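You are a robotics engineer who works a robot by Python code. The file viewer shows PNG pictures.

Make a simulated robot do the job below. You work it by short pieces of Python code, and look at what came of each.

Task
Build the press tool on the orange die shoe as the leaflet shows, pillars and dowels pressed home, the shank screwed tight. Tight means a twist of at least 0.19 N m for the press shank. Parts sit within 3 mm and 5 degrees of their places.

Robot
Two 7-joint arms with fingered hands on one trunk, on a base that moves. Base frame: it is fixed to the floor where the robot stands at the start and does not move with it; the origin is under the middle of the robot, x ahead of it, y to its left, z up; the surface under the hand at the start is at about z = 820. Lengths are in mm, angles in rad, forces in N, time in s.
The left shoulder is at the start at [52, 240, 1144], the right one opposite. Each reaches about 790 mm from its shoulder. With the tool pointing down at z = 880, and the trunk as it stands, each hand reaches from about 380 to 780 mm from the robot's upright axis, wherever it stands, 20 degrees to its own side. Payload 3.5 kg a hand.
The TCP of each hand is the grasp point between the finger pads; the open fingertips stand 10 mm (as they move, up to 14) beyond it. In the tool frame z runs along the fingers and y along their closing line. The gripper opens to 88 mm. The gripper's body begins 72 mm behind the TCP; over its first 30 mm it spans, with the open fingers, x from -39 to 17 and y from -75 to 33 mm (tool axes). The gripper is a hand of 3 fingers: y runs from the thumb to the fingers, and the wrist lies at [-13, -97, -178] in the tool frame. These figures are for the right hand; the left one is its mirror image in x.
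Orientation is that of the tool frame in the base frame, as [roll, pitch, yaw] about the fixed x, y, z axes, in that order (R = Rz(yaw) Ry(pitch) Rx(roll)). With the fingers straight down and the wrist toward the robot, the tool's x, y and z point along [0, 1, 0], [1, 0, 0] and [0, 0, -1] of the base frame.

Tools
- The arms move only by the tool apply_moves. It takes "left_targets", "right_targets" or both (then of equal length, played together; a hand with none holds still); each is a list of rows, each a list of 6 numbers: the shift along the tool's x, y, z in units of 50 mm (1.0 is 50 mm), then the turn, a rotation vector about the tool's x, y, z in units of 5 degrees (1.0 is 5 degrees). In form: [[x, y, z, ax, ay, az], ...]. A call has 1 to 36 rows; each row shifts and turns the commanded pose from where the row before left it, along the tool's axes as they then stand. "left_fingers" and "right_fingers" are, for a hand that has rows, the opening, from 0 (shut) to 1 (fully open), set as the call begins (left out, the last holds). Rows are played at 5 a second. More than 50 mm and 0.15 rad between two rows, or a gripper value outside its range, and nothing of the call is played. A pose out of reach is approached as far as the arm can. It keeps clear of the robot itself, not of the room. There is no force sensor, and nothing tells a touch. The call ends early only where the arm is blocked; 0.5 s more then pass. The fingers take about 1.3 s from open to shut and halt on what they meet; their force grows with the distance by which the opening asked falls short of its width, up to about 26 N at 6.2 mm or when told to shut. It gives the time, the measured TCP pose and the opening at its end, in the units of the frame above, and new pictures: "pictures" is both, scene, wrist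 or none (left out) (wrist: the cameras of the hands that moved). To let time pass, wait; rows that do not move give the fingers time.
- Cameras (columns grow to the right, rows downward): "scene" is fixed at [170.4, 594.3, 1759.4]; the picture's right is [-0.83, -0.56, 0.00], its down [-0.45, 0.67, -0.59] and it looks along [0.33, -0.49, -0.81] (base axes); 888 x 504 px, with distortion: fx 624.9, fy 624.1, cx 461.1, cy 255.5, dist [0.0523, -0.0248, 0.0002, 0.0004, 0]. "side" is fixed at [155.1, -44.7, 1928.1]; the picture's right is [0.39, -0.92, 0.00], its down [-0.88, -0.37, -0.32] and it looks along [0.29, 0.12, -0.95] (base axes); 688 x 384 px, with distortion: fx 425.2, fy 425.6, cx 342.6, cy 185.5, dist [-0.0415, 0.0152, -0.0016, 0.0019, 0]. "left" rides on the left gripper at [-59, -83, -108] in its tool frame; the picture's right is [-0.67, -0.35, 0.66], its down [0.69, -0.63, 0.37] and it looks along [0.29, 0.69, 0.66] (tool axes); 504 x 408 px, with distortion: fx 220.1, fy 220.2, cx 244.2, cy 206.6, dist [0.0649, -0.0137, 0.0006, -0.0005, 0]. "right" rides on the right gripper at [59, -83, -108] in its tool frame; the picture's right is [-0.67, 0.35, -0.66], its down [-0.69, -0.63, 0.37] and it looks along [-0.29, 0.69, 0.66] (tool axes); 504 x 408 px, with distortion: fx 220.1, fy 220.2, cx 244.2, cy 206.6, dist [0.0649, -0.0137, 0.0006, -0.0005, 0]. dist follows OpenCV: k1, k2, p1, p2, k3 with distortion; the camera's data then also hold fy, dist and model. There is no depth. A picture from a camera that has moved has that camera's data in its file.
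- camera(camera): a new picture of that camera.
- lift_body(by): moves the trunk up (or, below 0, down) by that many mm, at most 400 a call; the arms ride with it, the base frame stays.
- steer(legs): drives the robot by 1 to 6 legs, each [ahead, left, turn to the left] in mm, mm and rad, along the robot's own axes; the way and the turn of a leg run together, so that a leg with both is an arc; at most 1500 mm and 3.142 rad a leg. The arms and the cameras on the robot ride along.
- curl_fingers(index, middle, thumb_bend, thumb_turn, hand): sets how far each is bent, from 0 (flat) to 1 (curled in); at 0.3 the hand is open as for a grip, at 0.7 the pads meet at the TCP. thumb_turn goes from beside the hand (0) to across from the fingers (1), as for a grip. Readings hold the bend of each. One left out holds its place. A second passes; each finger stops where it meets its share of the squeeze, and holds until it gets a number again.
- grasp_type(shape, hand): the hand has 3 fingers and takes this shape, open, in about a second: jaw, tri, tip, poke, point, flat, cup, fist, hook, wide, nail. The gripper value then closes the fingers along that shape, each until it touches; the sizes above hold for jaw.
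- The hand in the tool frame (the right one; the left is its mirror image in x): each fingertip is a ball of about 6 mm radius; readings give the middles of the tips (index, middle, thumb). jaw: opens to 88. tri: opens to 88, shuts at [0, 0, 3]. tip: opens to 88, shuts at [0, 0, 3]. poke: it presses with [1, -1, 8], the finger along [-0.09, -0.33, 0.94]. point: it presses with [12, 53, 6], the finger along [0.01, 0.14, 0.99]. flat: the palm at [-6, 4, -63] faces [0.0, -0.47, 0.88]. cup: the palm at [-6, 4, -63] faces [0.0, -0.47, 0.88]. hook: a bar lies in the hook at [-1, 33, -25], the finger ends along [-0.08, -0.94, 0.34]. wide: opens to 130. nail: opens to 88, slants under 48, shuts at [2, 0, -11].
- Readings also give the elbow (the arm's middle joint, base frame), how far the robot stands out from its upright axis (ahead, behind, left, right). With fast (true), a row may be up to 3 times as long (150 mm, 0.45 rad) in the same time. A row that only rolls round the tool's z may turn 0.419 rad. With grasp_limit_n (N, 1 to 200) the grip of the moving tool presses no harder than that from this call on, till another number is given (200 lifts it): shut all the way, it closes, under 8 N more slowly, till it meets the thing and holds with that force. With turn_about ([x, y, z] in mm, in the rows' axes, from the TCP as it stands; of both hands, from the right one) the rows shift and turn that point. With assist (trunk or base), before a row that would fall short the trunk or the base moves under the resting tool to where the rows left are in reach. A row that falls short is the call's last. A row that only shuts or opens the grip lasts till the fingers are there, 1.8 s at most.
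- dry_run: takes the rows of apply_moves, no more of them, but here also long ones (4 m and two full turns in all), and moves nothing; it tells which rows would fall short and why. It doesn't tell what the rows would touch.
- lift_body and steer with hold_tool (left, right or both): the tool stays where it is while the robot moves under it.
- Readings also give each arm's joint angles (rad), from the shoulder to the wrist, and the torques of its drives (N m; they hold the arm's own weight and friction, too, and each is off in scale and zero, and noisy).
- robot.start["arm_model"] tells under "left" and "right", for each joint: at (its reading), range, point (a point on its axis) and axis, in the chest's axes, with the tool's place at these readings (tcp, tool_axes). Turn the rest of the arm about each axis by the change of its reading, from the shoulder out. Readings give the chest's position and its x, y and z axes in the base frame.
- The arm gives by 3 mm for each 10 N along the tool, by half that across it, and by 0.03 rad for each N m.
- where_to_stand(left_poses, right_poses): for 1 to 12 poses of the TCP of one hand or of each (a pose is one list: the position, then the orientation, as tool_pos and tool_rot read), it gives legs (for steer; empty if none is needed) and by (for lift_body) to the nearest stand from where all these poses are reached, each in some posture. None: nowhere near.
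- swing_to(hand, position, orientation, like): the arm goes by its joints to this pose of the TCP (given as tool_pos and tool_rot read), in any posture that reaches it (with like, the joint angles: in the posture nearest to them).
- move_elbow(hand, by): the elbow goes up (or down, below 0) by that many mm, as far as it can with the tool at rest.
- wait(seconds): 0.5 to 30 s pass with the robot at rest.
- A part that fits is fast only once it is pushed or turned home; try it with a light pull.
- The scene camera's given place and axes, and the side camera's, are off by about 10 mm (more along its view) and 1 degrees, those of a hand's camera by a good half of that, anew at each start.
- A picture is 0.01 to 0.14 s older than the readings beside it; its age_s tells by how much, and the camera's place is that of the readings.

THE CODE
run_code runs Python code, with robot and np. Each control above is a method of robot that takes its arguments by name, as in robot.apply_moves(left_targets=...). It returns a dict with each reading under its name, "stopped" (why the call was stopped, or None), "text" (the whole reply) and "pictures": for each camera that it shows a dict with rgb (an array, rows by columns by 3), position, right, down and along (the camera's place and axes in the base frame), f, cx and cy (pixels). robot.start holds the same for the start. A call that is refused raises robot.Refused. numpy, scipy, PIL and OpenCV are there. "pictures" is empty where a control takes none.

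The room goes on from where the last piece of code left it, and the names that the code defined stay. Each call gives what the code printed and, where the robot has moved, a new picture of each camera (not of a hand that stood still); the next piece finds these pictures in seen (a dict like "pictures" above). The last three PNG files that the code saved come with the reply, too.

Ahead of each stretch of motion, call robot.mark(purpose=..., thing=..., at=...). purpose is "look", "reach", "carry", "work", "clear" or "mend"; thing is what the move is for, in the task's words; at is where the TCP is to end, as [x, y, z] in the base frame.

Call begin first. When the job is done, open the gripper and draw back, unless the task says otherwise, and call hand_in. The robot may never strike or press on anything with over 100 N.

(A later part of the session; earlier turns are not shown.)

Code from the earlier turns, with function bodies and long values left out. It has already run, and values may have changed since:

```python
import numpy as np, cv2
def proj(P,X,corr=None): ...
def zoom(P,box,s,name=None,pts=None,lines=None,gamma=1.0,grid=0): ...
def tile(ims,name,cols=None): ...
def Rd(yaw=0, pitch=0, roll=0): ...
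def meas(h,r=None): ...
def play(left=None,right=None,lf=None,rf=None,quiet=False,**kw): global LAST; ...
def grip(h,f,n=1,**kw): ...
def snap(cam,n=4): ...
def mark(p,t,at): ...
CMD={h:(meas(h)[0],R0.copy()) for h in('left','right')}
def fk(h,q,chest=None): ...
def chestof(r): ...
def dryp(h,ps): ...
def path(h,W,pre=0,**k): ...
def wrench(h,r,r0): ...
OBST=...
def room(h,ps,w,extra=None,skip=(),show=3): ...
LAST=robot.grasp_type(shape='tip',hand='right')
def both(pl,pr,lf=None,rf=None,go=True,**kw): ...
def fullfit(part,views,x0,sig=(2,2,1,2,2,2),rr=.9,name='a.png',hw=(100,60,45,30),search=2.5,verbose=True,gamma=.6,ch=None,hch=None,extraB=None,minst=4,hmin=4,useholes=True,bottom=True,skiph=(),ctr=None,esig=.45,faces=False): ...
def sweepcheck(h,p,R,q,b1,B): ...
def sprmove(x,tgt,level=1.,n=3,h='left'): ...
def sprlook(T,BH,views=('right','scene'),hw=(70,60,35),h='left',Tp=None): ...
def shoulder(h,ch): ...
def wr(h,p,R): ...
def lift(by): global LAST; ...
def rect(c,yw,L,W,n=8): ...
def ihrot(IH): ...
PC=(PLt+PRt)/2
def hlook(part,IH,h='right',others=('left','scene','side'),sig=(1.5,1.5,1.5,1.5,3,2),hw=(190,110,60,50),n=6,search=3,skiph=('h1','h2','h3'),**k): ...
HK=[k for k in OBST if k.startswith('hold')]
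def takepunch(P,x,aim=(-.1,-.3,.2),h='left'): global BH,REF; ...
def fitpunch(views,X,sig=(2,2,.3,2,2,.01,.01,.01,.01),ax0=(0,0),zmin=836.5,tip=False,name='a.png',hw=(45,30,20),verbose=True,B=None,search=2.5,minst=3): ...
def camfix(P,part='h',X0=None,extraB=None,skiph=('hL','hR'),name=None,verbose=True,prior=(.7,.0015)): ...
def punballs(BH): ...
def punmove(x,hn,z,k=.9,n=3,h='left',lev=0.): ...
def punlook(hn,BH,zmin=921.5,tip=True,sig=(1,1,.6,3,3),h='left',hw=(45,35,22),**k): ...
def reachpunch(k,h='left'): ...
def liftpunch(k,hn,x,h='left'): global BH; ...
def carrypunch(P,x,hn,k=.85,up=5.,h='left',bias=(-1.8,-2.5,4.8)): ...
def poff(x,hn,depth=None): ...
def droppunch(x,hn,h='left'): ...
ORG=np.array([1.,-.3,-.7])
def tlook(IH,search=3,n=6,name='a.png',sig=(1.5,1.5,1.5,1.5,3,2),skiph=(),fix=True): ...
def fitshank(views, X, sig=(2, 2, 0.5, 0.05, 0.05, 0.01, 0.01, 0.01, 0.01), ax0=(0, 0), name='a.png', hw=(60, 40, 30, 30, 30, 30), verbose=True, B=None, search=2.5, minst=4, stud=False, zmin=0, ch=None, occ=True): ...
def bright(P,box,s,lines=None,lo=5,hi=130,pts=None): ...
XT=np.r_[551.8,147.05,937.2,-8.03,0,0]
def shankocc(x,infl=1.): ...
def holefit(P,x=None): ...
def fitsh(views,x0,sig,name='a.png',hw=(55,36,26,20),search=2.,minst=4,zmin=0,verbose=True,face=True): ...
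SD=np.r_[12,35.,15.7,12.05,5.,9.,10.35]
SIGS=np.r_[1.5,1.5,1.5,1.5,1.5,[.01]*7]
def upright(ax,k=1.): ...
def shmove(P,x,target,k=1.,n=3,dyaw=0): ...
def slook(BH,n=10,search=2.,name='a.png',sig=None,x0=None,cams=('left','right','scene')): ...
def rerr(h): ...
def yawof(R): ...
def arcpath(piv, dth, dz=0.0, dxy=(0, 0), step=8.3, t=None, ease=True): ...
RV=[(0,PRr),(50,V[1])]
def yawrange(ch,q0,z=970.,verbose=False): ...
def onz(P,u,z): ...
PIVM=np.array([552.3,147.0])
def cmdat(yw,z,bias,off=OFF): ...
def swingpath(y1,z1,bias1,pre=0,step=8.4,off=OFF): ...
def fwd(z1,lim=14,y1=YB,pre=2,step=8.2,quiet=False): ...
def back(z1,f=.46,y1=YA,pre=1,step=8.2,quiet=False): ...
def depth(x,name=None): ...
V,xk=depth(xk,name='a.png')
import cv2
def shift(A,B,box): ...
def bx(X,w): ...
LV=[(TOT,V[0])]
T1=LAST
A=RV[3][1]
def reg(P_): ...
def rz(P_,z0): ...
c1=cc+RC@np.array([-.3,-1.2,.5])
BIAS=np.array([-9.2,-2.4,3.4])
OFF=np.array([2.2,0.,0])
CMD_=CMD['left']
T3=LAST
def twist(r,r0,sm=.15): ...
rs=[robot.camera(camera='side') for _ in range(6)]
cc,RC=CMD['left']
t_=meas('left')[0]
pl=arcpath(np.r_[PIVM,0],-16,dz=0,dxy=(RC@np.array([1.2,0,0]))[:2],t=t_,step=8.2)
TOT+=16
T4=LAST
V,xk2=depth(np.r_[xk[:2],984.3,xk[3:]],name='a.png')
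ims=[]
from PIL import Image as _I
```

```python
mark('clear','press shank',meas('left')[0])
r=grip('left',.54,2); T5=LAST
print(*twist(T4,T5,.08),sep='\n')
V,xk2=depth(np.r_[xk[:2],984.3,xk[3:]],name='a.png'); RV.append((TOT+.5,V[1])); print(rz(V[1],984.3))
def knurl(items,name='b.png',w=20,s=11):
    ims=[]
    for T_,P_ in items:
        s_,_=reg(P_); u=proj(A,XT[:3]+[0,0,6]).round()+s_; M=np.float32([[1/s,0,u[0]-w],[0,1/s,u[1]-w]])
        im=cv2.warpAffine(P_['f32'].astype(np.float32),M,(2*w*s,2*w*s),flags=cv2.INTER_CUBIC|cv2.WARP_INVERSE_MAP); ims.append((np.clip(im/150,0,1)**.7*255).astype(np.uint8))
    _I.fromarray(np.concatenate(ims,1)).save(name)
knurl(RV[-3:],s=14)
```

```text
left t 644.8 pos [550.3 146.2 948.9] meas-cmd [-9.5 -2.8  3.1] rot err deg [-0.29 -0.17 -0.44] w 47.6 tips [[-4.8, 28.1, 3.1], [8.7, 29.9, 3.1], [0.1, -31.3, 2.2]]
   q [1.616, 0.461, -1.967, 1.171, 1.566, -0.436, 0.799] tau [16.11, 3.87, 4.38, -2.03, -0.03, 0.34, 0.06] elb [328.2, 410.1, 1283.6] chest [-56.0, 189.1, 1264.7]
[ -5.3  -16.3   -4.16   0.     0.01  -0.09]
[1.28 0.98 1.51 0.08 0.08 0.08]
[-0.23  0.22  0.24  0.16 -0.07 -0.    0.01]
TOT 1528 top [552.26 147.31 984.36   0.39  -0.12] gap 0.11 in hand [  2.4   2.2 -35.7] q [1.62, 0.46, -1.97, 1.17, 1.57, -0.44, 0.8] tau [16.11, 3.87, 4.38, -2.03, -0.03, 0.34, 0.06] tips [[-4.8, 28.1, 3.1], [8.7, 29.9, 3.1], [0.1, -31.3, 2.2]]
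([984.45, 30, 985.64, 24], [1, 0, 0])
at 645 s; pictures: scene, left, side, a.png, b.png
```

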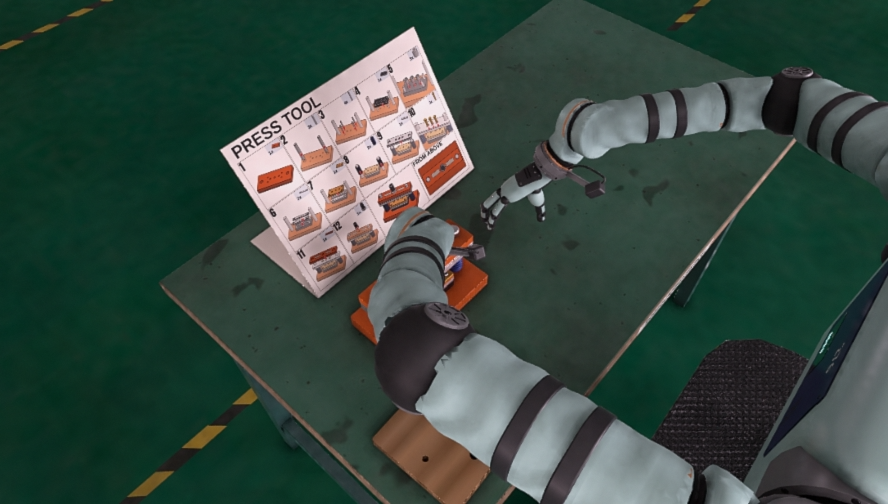

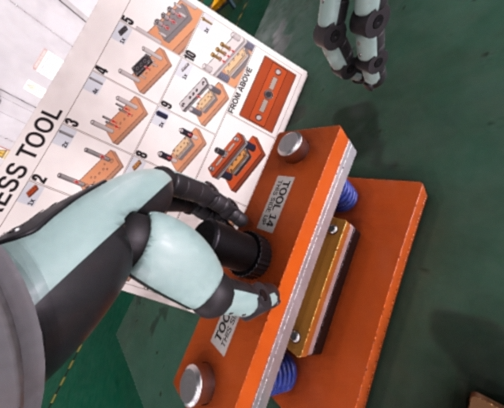

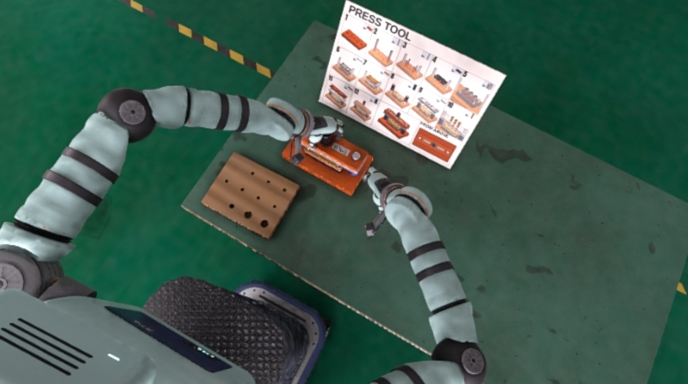

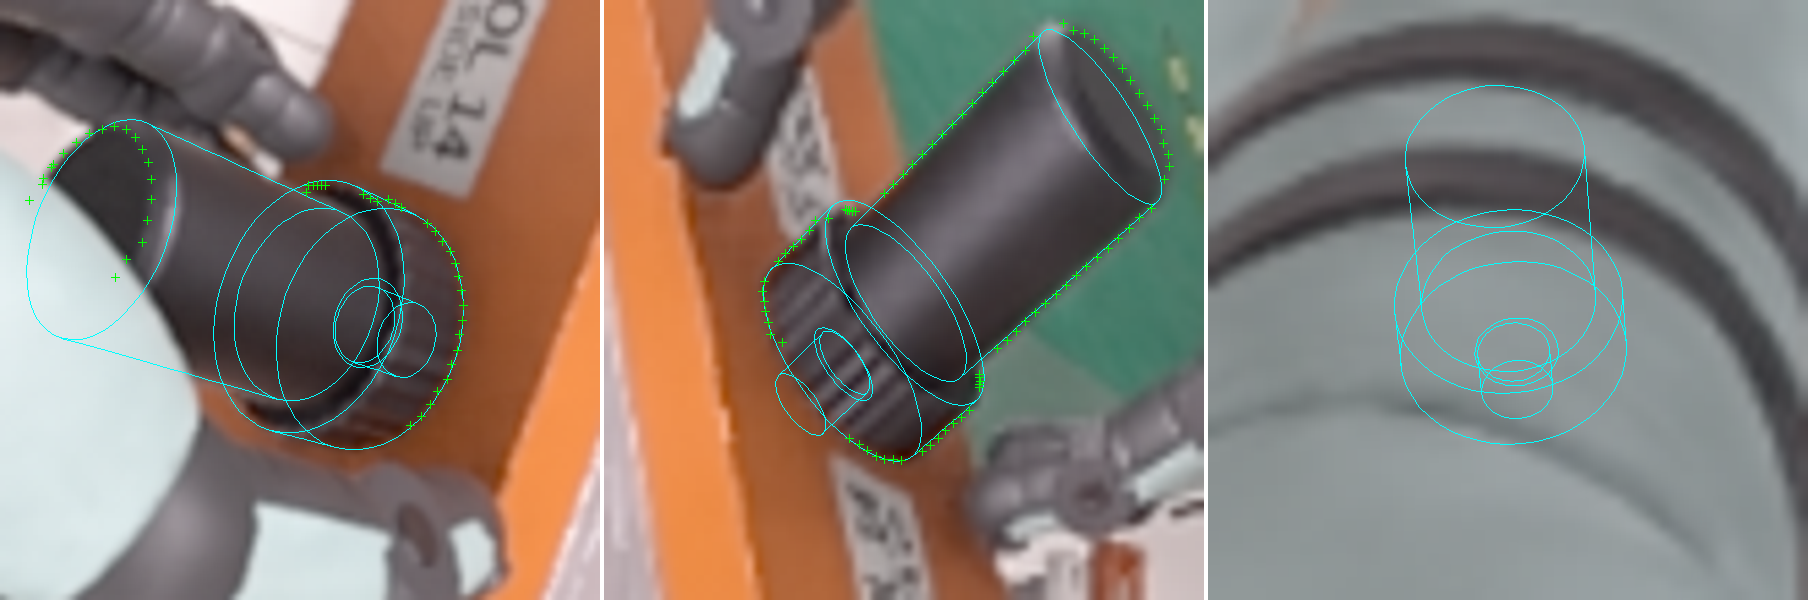

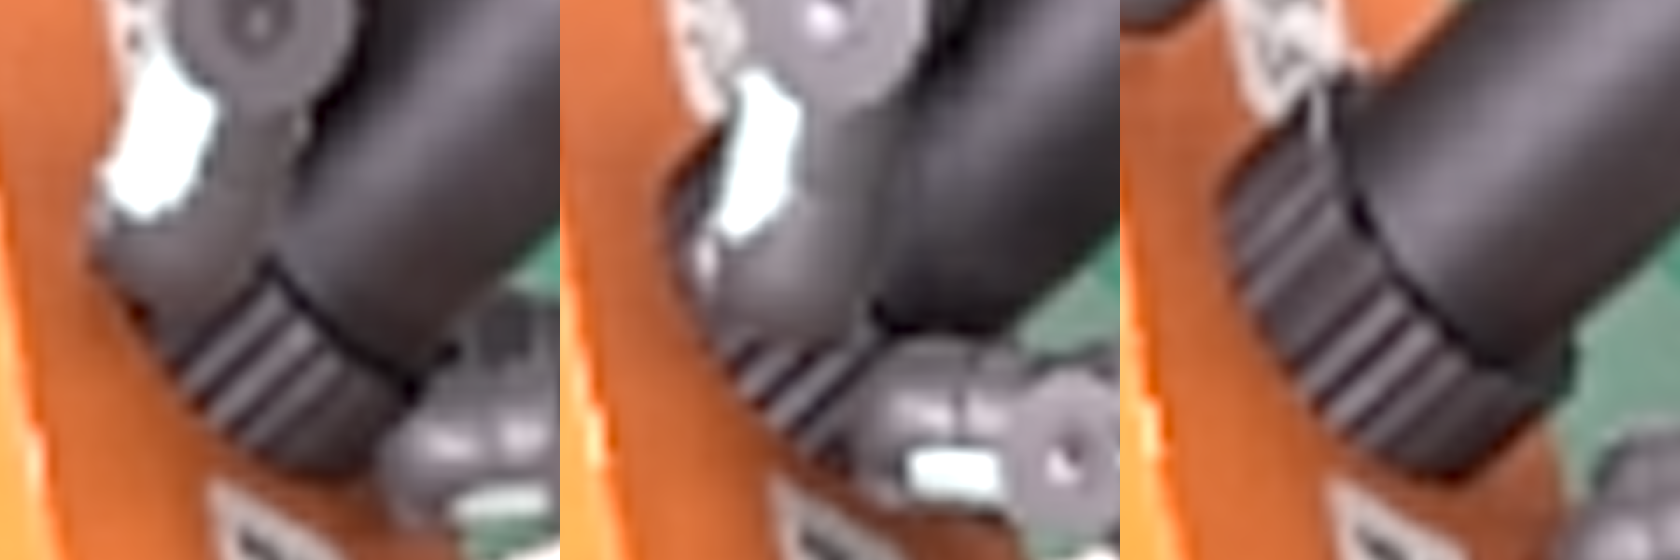

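```python
cc,RC=CMD['left']; sh_=RC@np.array([2.3,1.6,0]); c1=cc+sh_; t_=meas('left')[0]+sh_
PV=t_+RC@np.array([.1,.5,0])
CMD_=CMD['left']; CMD['left']=(c1,RC); pl=arcpath(PV,-22,t=t_,step=7.5); CMD['left']=CMD_
pl=[(c1,RC)]*5+pl; print([round(float(yawof(R_))) for _,R_ in pl],dryp('left',pl))
mark('work','press shank',t_)
r=play(left=pl,lf=0,grasp_limit_n=200); TOT+=22; T6=LAST
print(*twist(T6,T5,.08),sep='\n')
V,xk2=depth(np.r_[xk[:2],984.3,xk[3:]],name='a.png'); RV.append((TOT,V[1])); print(rz(V[1],984.3)); knurl(RV[-2:],s=14)
```

```text
[-40, -40, -40, -40, -40, -44, -51, -58, -62] every row is in reach
left t 647.1 pos [554.6 149.5 947.9] meas-cmd [-8.1 -0.4  2.1] rot err deg [-0.77 -0.09  0.13] w 21.9 tips [[-2.6, 19.2, 2.8], [9.9, 15.5, 3.2], [-7.0, -18.4, 2.3]]
   q [1.395, 0.478, -1.564, 0.99, 2.028, -0.672, -0.182] tau [16.13, 1.43, 5.49, 1.18, 0.66, 0.32, -0.07] elb [319.0, 431.2, 1227.8] chest [-54.4, 190.6, 1263.9]
[ 5.13  2.63 -2.29  0.03  0.01  0.4 ]
[0.89 0.84 1.19 0.08 0.08 0.08]
[-0.65  0.95  0.15  0.4   0.01  0.06 -0.01]
TOT 1550 top [552.27 147.47 984.23   0.04  -0.51] gap -0.02 in hand [ -2.2   1.2 -36.3] q [1.4, 0.48, -1.56, 0.99, 2.03, -0.67, -0.18] tau [16.13, 1.43, 5.49, 1.18, 0.66, 0.32, -0.07] tips [[-2.6, 19.2, 2.8], [9.9, 15.5, 3.2], [-7.0, -18.4, 2.3]]
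([984.61, 30, 985.98, 24], [1, 0, 0])
at 647 s; pictures: scene, left, side, a.png, b.png
```

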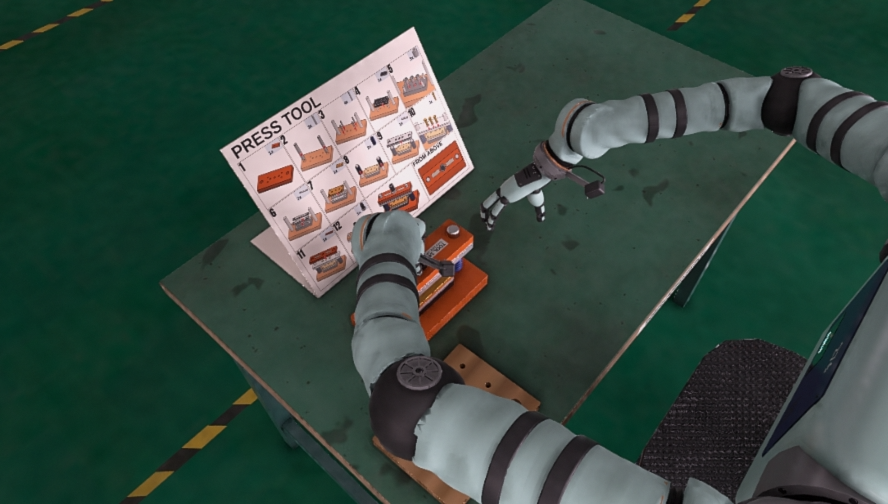

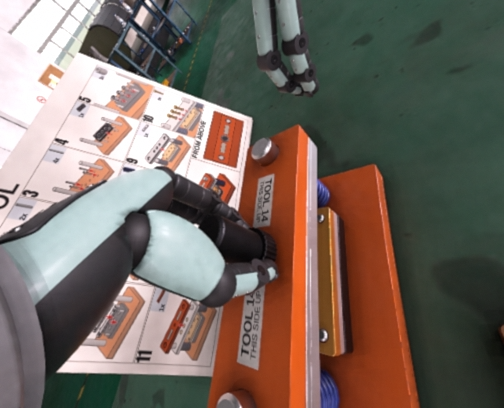

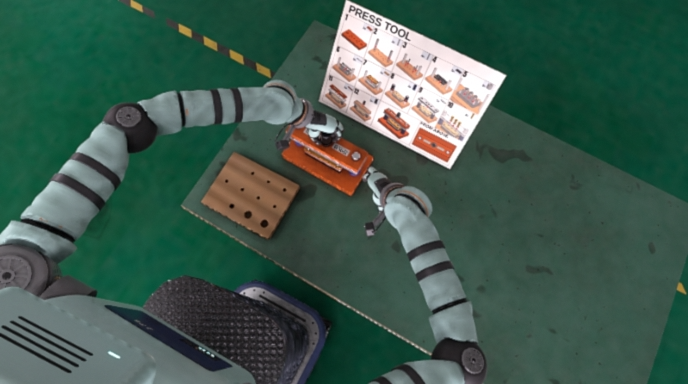

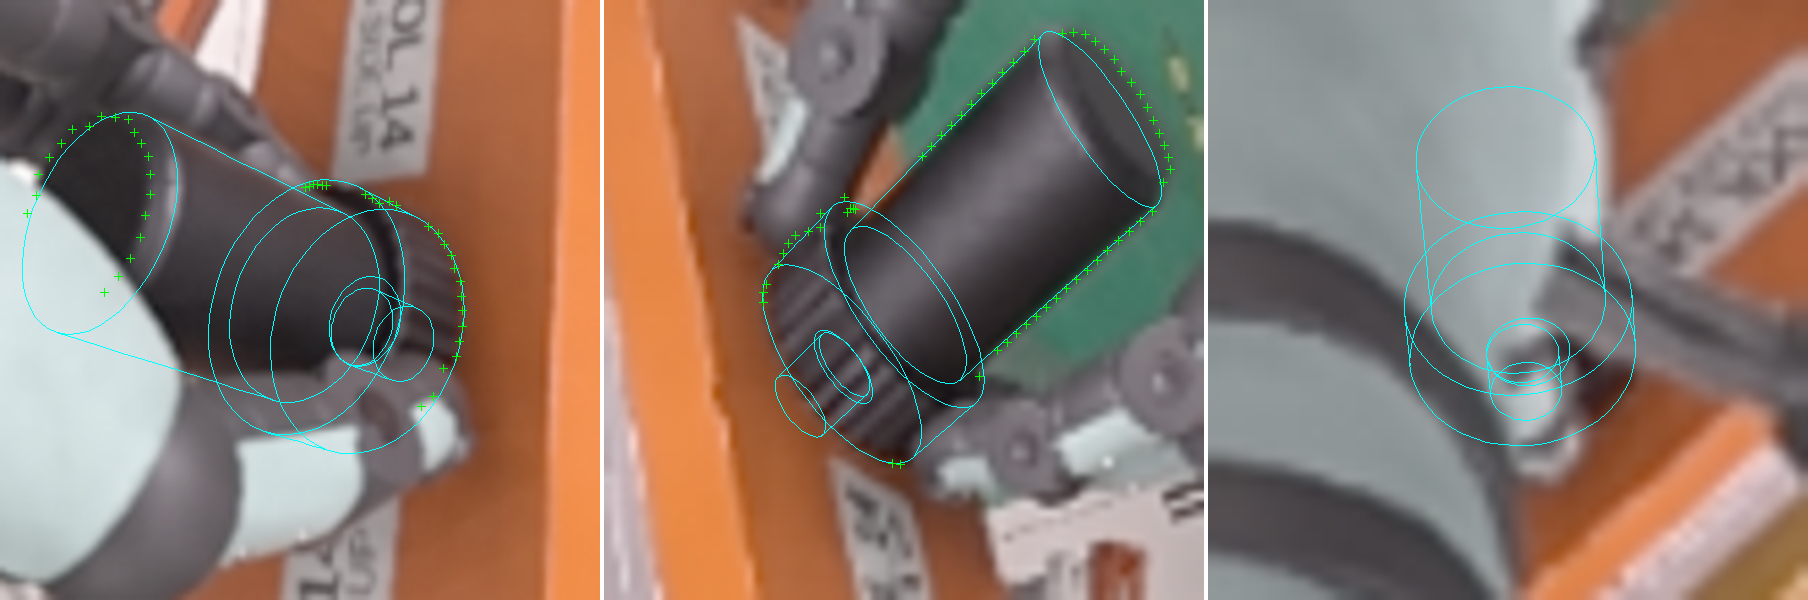

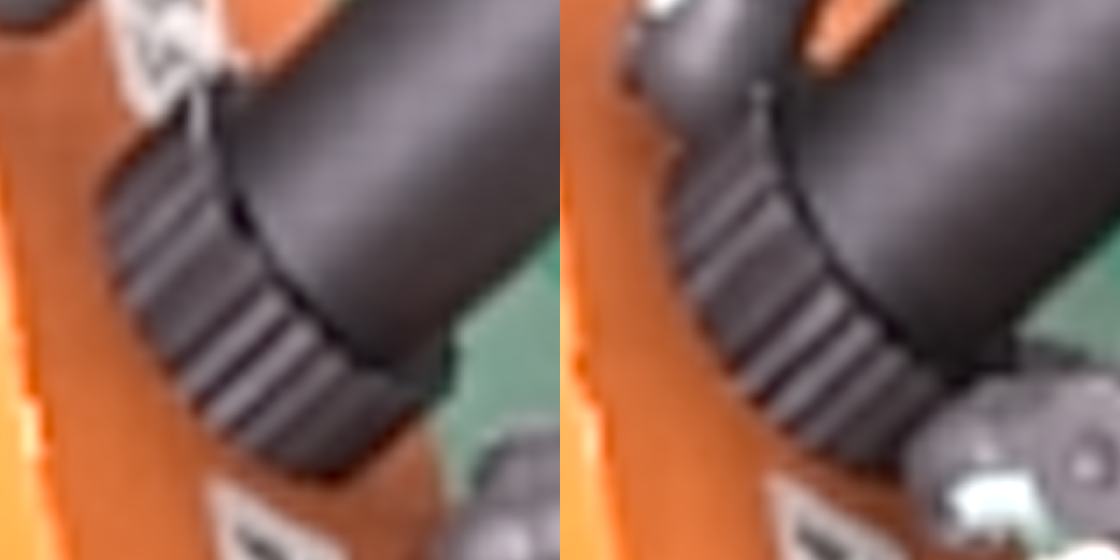

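```python
mark('clear','press shank',meas('left')[0])
r=grip('left',.62,2); T7=LAST
print(*twist(T6,T7,.08),sep='\n'); print(*twist(T6,T7,.2),sep='\n')
V,xk2=depth(np.r_[xk[:2],984.3,xk[3:]],name='a.png'); RV.append((TOT+.5,V[1])); print(rz(V[1],984.3)); knurl(RV[-3:],s=14)
```

```text
left t 648.6 pos [553.3 147.6 947.1] meas-cmd [-9.4 -2.3  1.3] rot err deg [-0.59 -0.05 -0.27] w 54.2 tips [[-4.9, 34.2, 3.9], [8.5, 33.9, 3.3], [-1.1, -33.6, 2.2]]
   q [1.395, 0.476, -1.559, 0.988, 2.033, -0.679, -0.188] tau [16.34, 4.13, 4.96, -0.59, 0.18, 0.4, 0.06] elb [324.0, 430.6, 1224.9] chest [-55.0, 191.0, 1265.6]
[ 2.99  2.4  -0.27  0.01 -0.01  0.32]
[0.89 0.84 1.19 0.08 0.08 0.08]
[-0.2  -0.04  0.13 -0.2   0.05 -0.01 -0.01]
[ 2.79  2.34 -0.18  0.05 -0.05  0.36]
[1.26 1.04 1.23 0.16 0.19 0.13]
[-0.16 -0.07  0.13 -0.18  0.04 -0.01 -0.01]
TOT 1550 top [551.69 147.   984.34  -0.4   -0.47] gap 0.09 in hand [ -0.6   0.2 -36.7] q [1.4, 0.48, -1.56, 0.99, 2.03, -0.68, -0.19] tau [16.34, 4.13, 4.96, -0.59, 0.18, 0.4, 0.06] tips [[-4.9, 34.2, 3.9], [8.5, 33.9, 3.3], [-1.1, -33.6, 2.2]]
code391:5: RuntimeWarning: invalid value encountered in divide
  w=np.array([.55,.35,.1])*g; return (S[:,:2]*w[:,None])[g].sum(0)/w.sum(),g
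([nan, 0, nan, 0], [0, 0, 0])
at 649 s; pictures: scene, left, side, a.png, b.png
```

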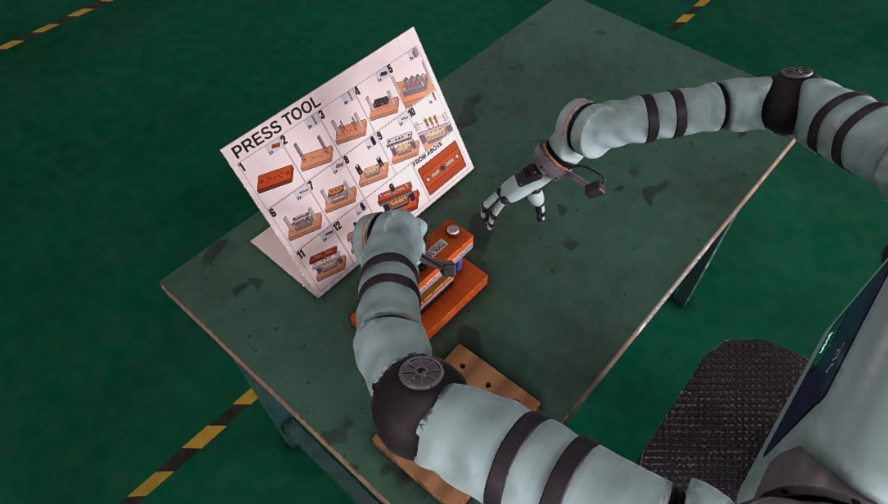

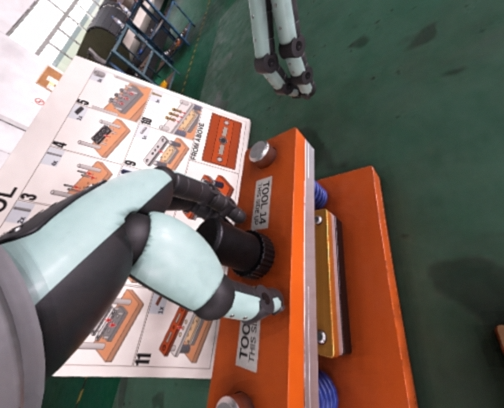

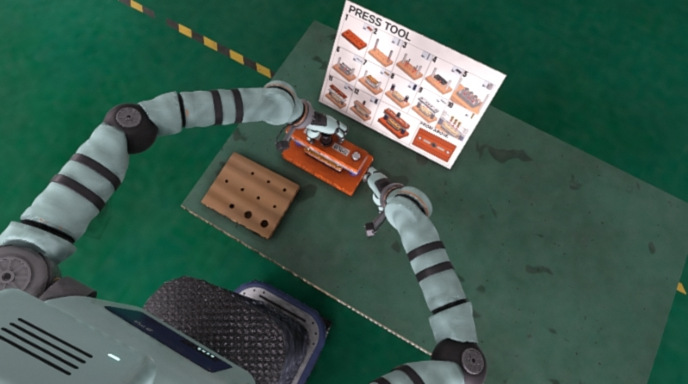

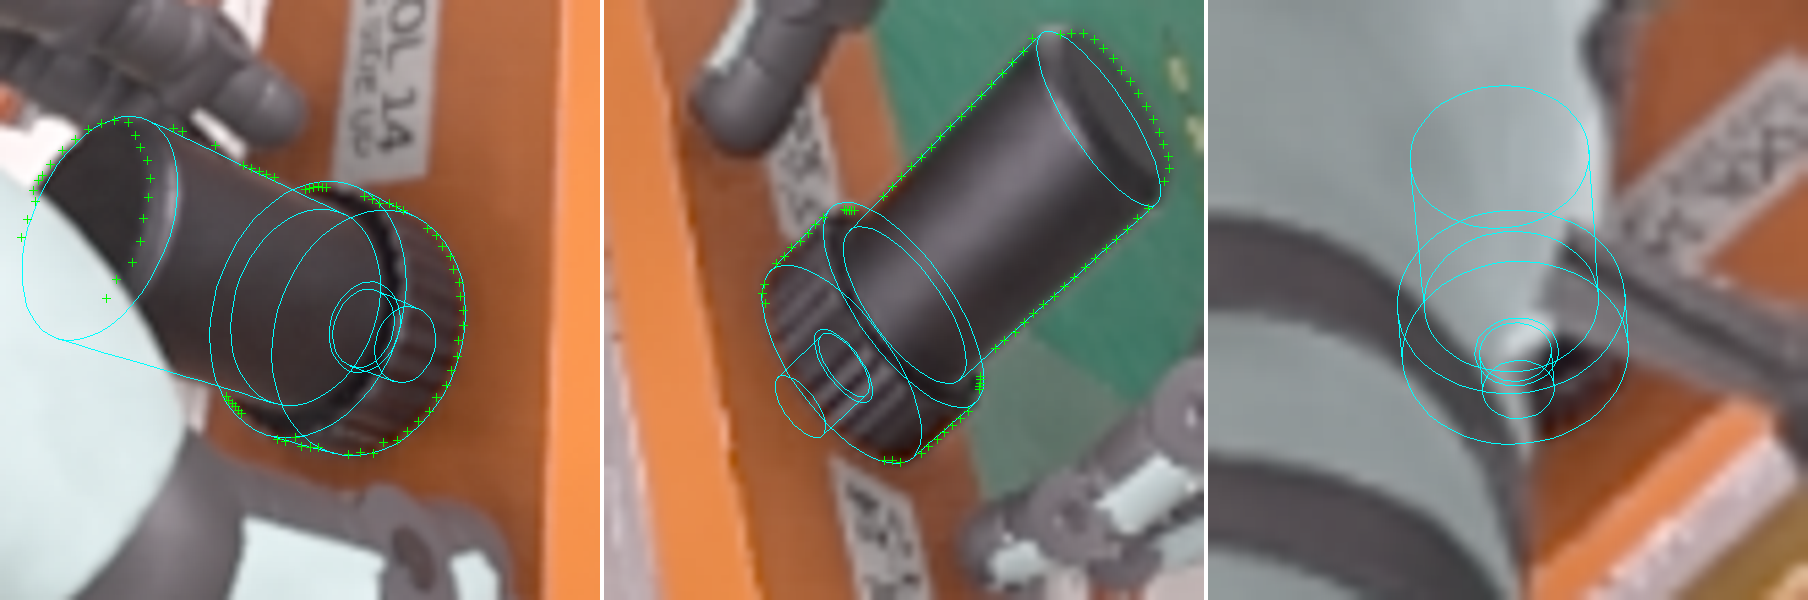

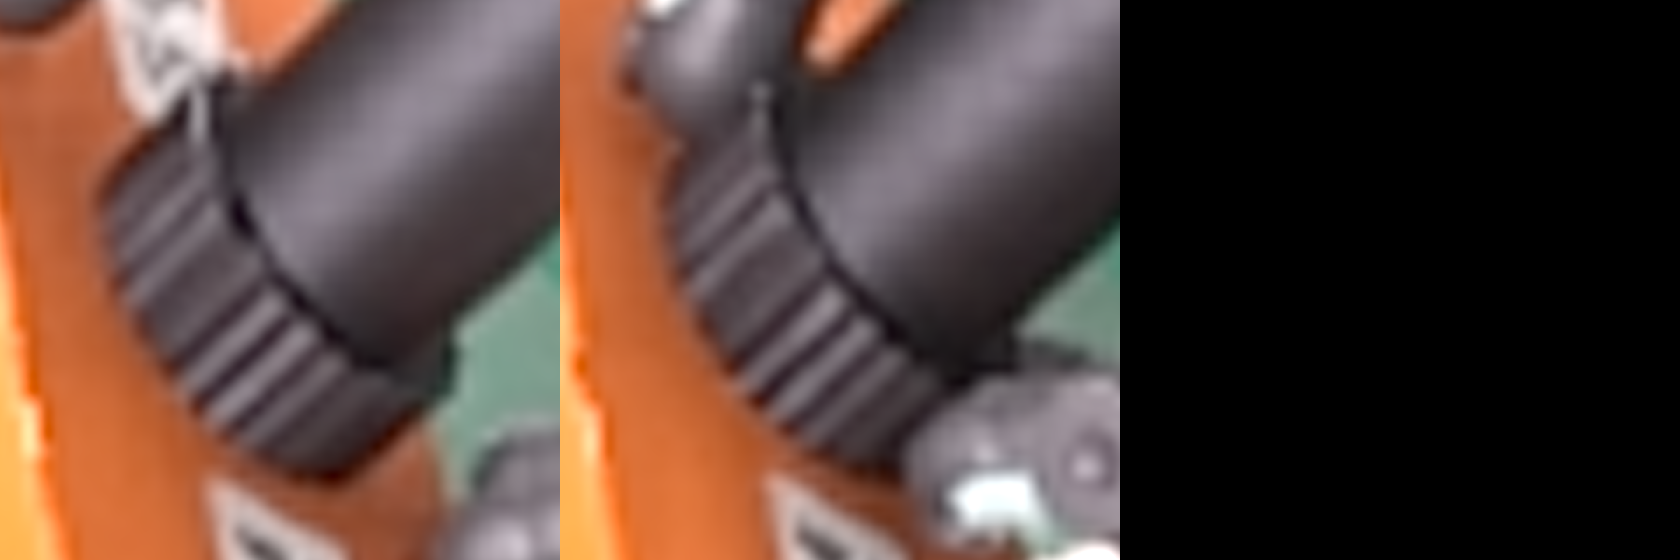

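```python
OBST['sh']=(551.8,147.1,984.5,12.)
cc,RC=CMD['left']; cr,RRr=CMD['right']
pl=path('left',[(cc+[0,0,75],RC,18),(np.array([440.,290,1030]),Rd(-45))])
pr=path('right',[(np.array([415.,-60,975]),Rd(38))])
print(len(pl),len(pr),np.array([p for p,_ in pl]).round()[:7].tolist())
def roomb(h,ps,w,b):
    C=CMD[h]; CMD[h]=(C[0]+b,C[1]); o=room(h,[(p+b,R_) for p,R_ in ps],w,skip=HK); CMD[h]=C; return o
ok=roomb('left',pl,88,np.array([-9.4,-2.3,1.3])); ok2=room('right',pr,88)
if ok>5 and ok2>10:
    mark('clear','press shank',[431,288,1033])
    r=both(pl,[CMD['right']]*2+pr,lf=1.,rf=1.)
    V=[snap(c_,10) for c_ in('left','right','scene','side')]; ims=[]
    for P_,w in zip(V[:3],(130,90,90)):
        u=proj(P_,np.r_[PC[:2],895]).round(); ims.append(zoom(P_,(u[0]-w,u[1]-w,u[0]+w,u[1]+w),300/w,gamma=.8))
    tile(ims,'a.png')
```

```text
9 5 [[563.0, 150.0, 956.0], [563.0, 150.0, 980.0], [561.0, 152.0, 1014.0], [539.0, 177.0, 1023.0], [513.0, 207.0, 1025.0], [486.0, 237.0, 1027.0], [462.0, 264.0, 1028.0]]
room [('sh', 10.8), ('pilR', 33.2), ('pilL', 34.6)]
room [('hold0', 32.3), ('pilR', 42.6), ('hold1', 44.4)]
left t 651.4 pos [ 432.2  288.2 1032. ] meas-cmd [-7.8 -1.8  2. ] rot err deg [-0.47 -0.23 -0.31] w 87.4 tips [[-5.3, 48.7, 2.7], [9.0, 50.1, 4.3], [-0.8, -49.1, 0.9]]
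   q [1.684, 1.164, -1.88, 2.044, 1.21, -0.593, 1.026] tau [11.78, 2.35, 5.4, -0.93, -0.03, 0.3, 0.04] elb [259.8, 593.1, 1354.3] chest [-55.6, 190.6, 1262.6]
right t 651.4 pos [414.6 -56.  972.4] meas-cmd [-0.4  4.  -2.6] rot err deg [ 0.71 -0.07 -0.35] w 83.1 tips [[5.0, 49.0, 1.6], [-9.0, 50.1, 3.4], [0.4, -49.3, 0.2]]
   q [0.824, 1.131, -0.958, 1.874, 1.449, -0.953, 0.405] tau [10.91, 5.58, 6.41, 2.03, -0.06, 0.25, 0.04] elb [119.3, -304.3, 1192.0] chest [-55.6, 190.6, 1262.6]
at 651 s; pictures: scene, right, left, side, a.png
```

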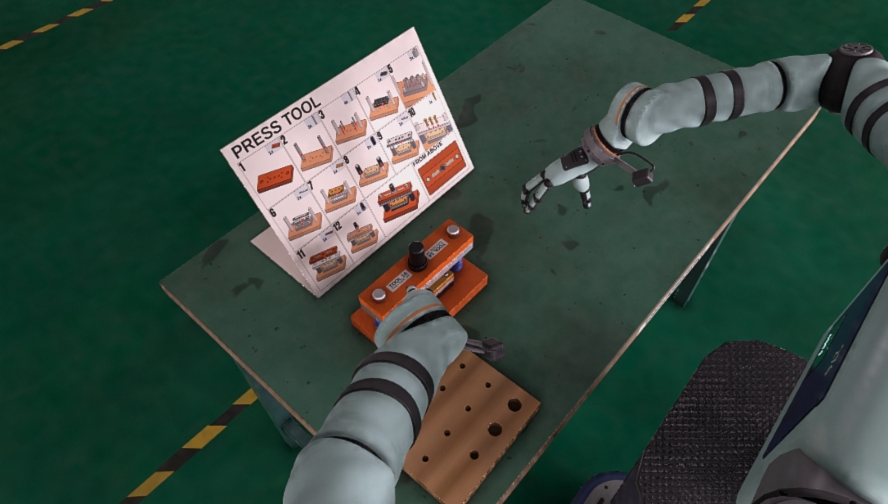

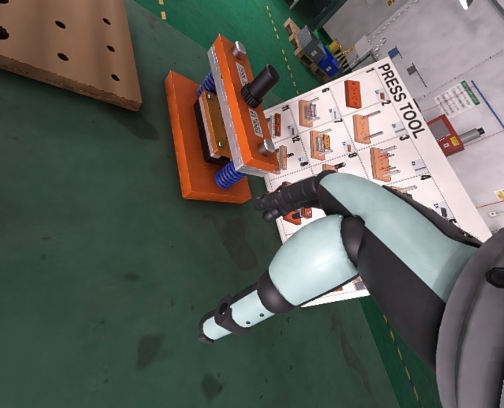

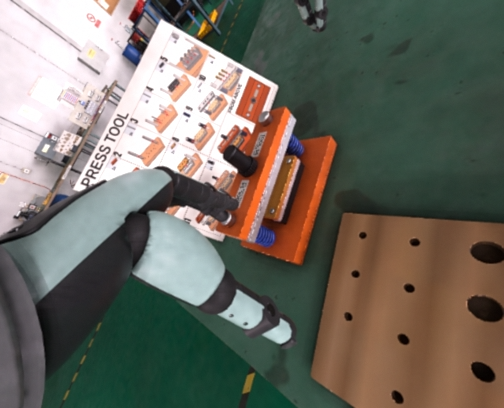

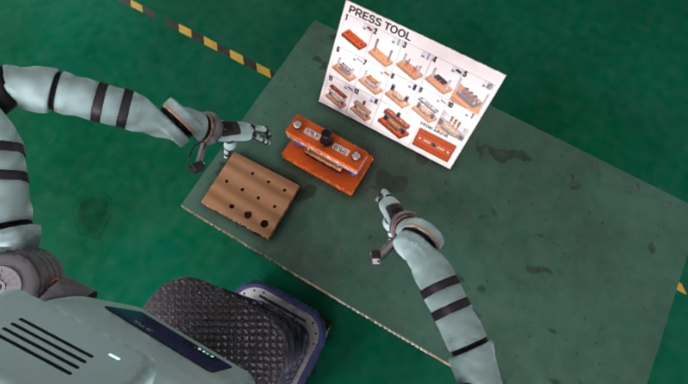

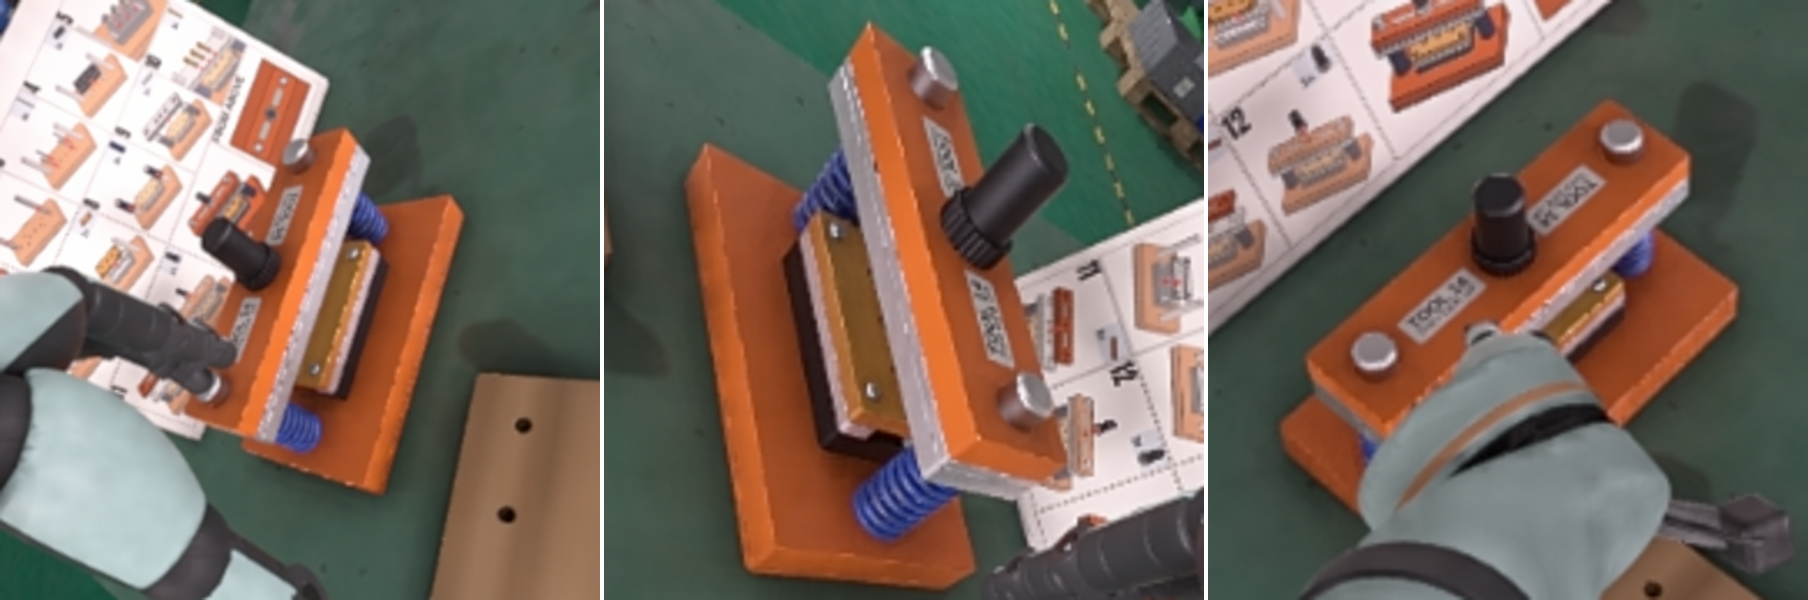

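```python
xf=fullfit('t',V,XT,sig=(1,1,2,1,1,1),hw=(100,70,60,40),verbose=False,search=2,skiph=('tL','tR','tM'),ch=ORG,minst=3,name=None,extraB=shankocc(np.r_[551.8,147.1,984.3,0,0])); print('top plate',xf.round(2))
xs_=fitsh(V[:3],np.r_[551.8,147.1,984.3,0,0,SD],SIGS,name=None,zmin=XT[2]+.3)
S0_=robot.start['pictures']
a=np.concatenate([S0_['side']['rgb'],V[3]['f32'].clip(0,255).astype(np.uint8)],1); b=np.concatenate([S0_['scene']['rgb'],V[2]['f32'].clip(0,255).astype(np.uint8)],1)
_I.fromarray(a).save('a.png'); _I.fromarray(b).save('b.png')
```

```text
top plate [552.22 147.47 937.5   -8.31  -0.14  -0.12]
shank [552.43 147.4  984.29  -0.85   0.75  12.    35.    15.7   12.05   5.     9.    10.35] sd [0.13 0.11 0.1  0.42 0.38] [('le', 118), ('ri', 78), ('sc', 72)] tip-hole [ 1.11 -0.07 -8.96]
at 651 s; pictures: a.png, b.png
```

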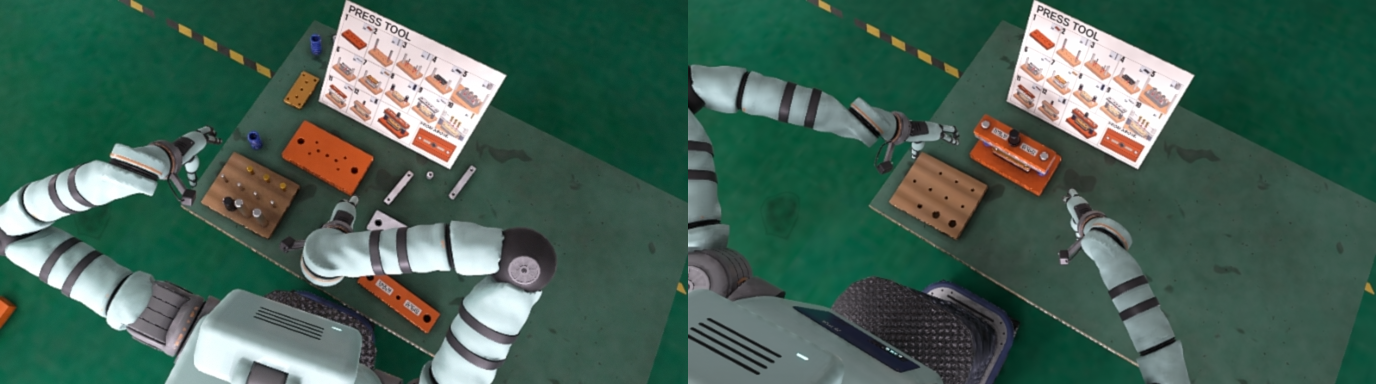

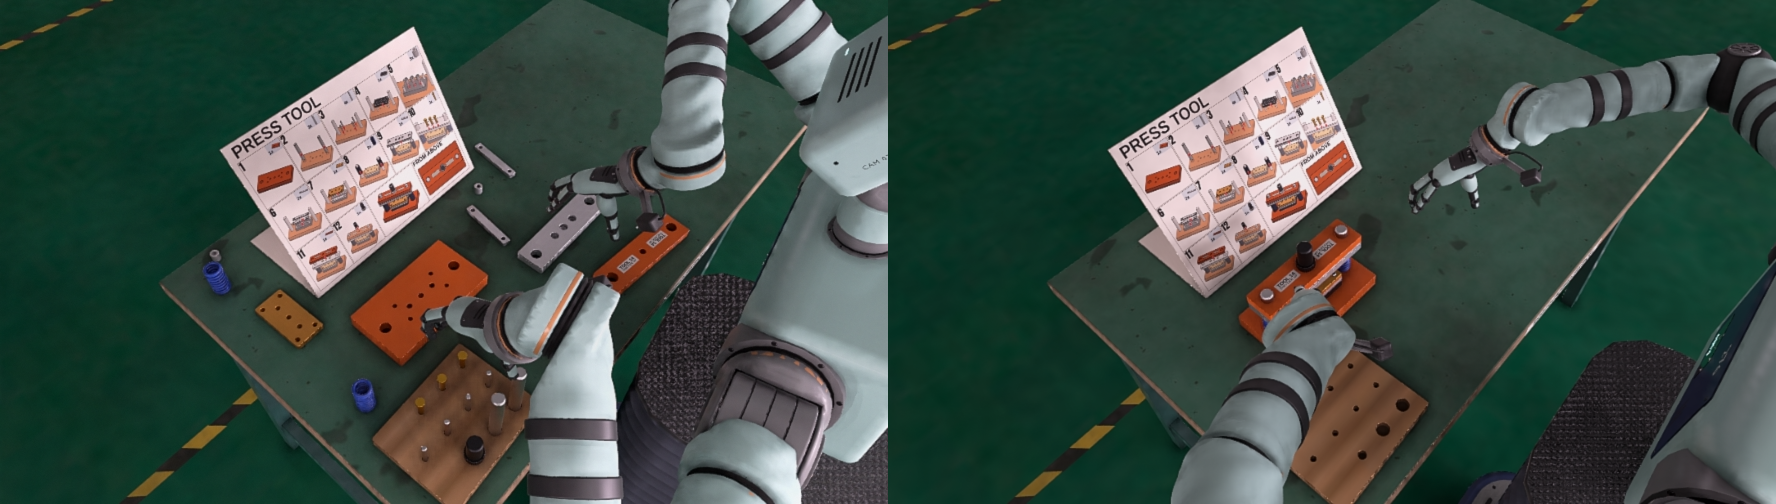

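Request:
hand_in()

```text
Handed in.
```

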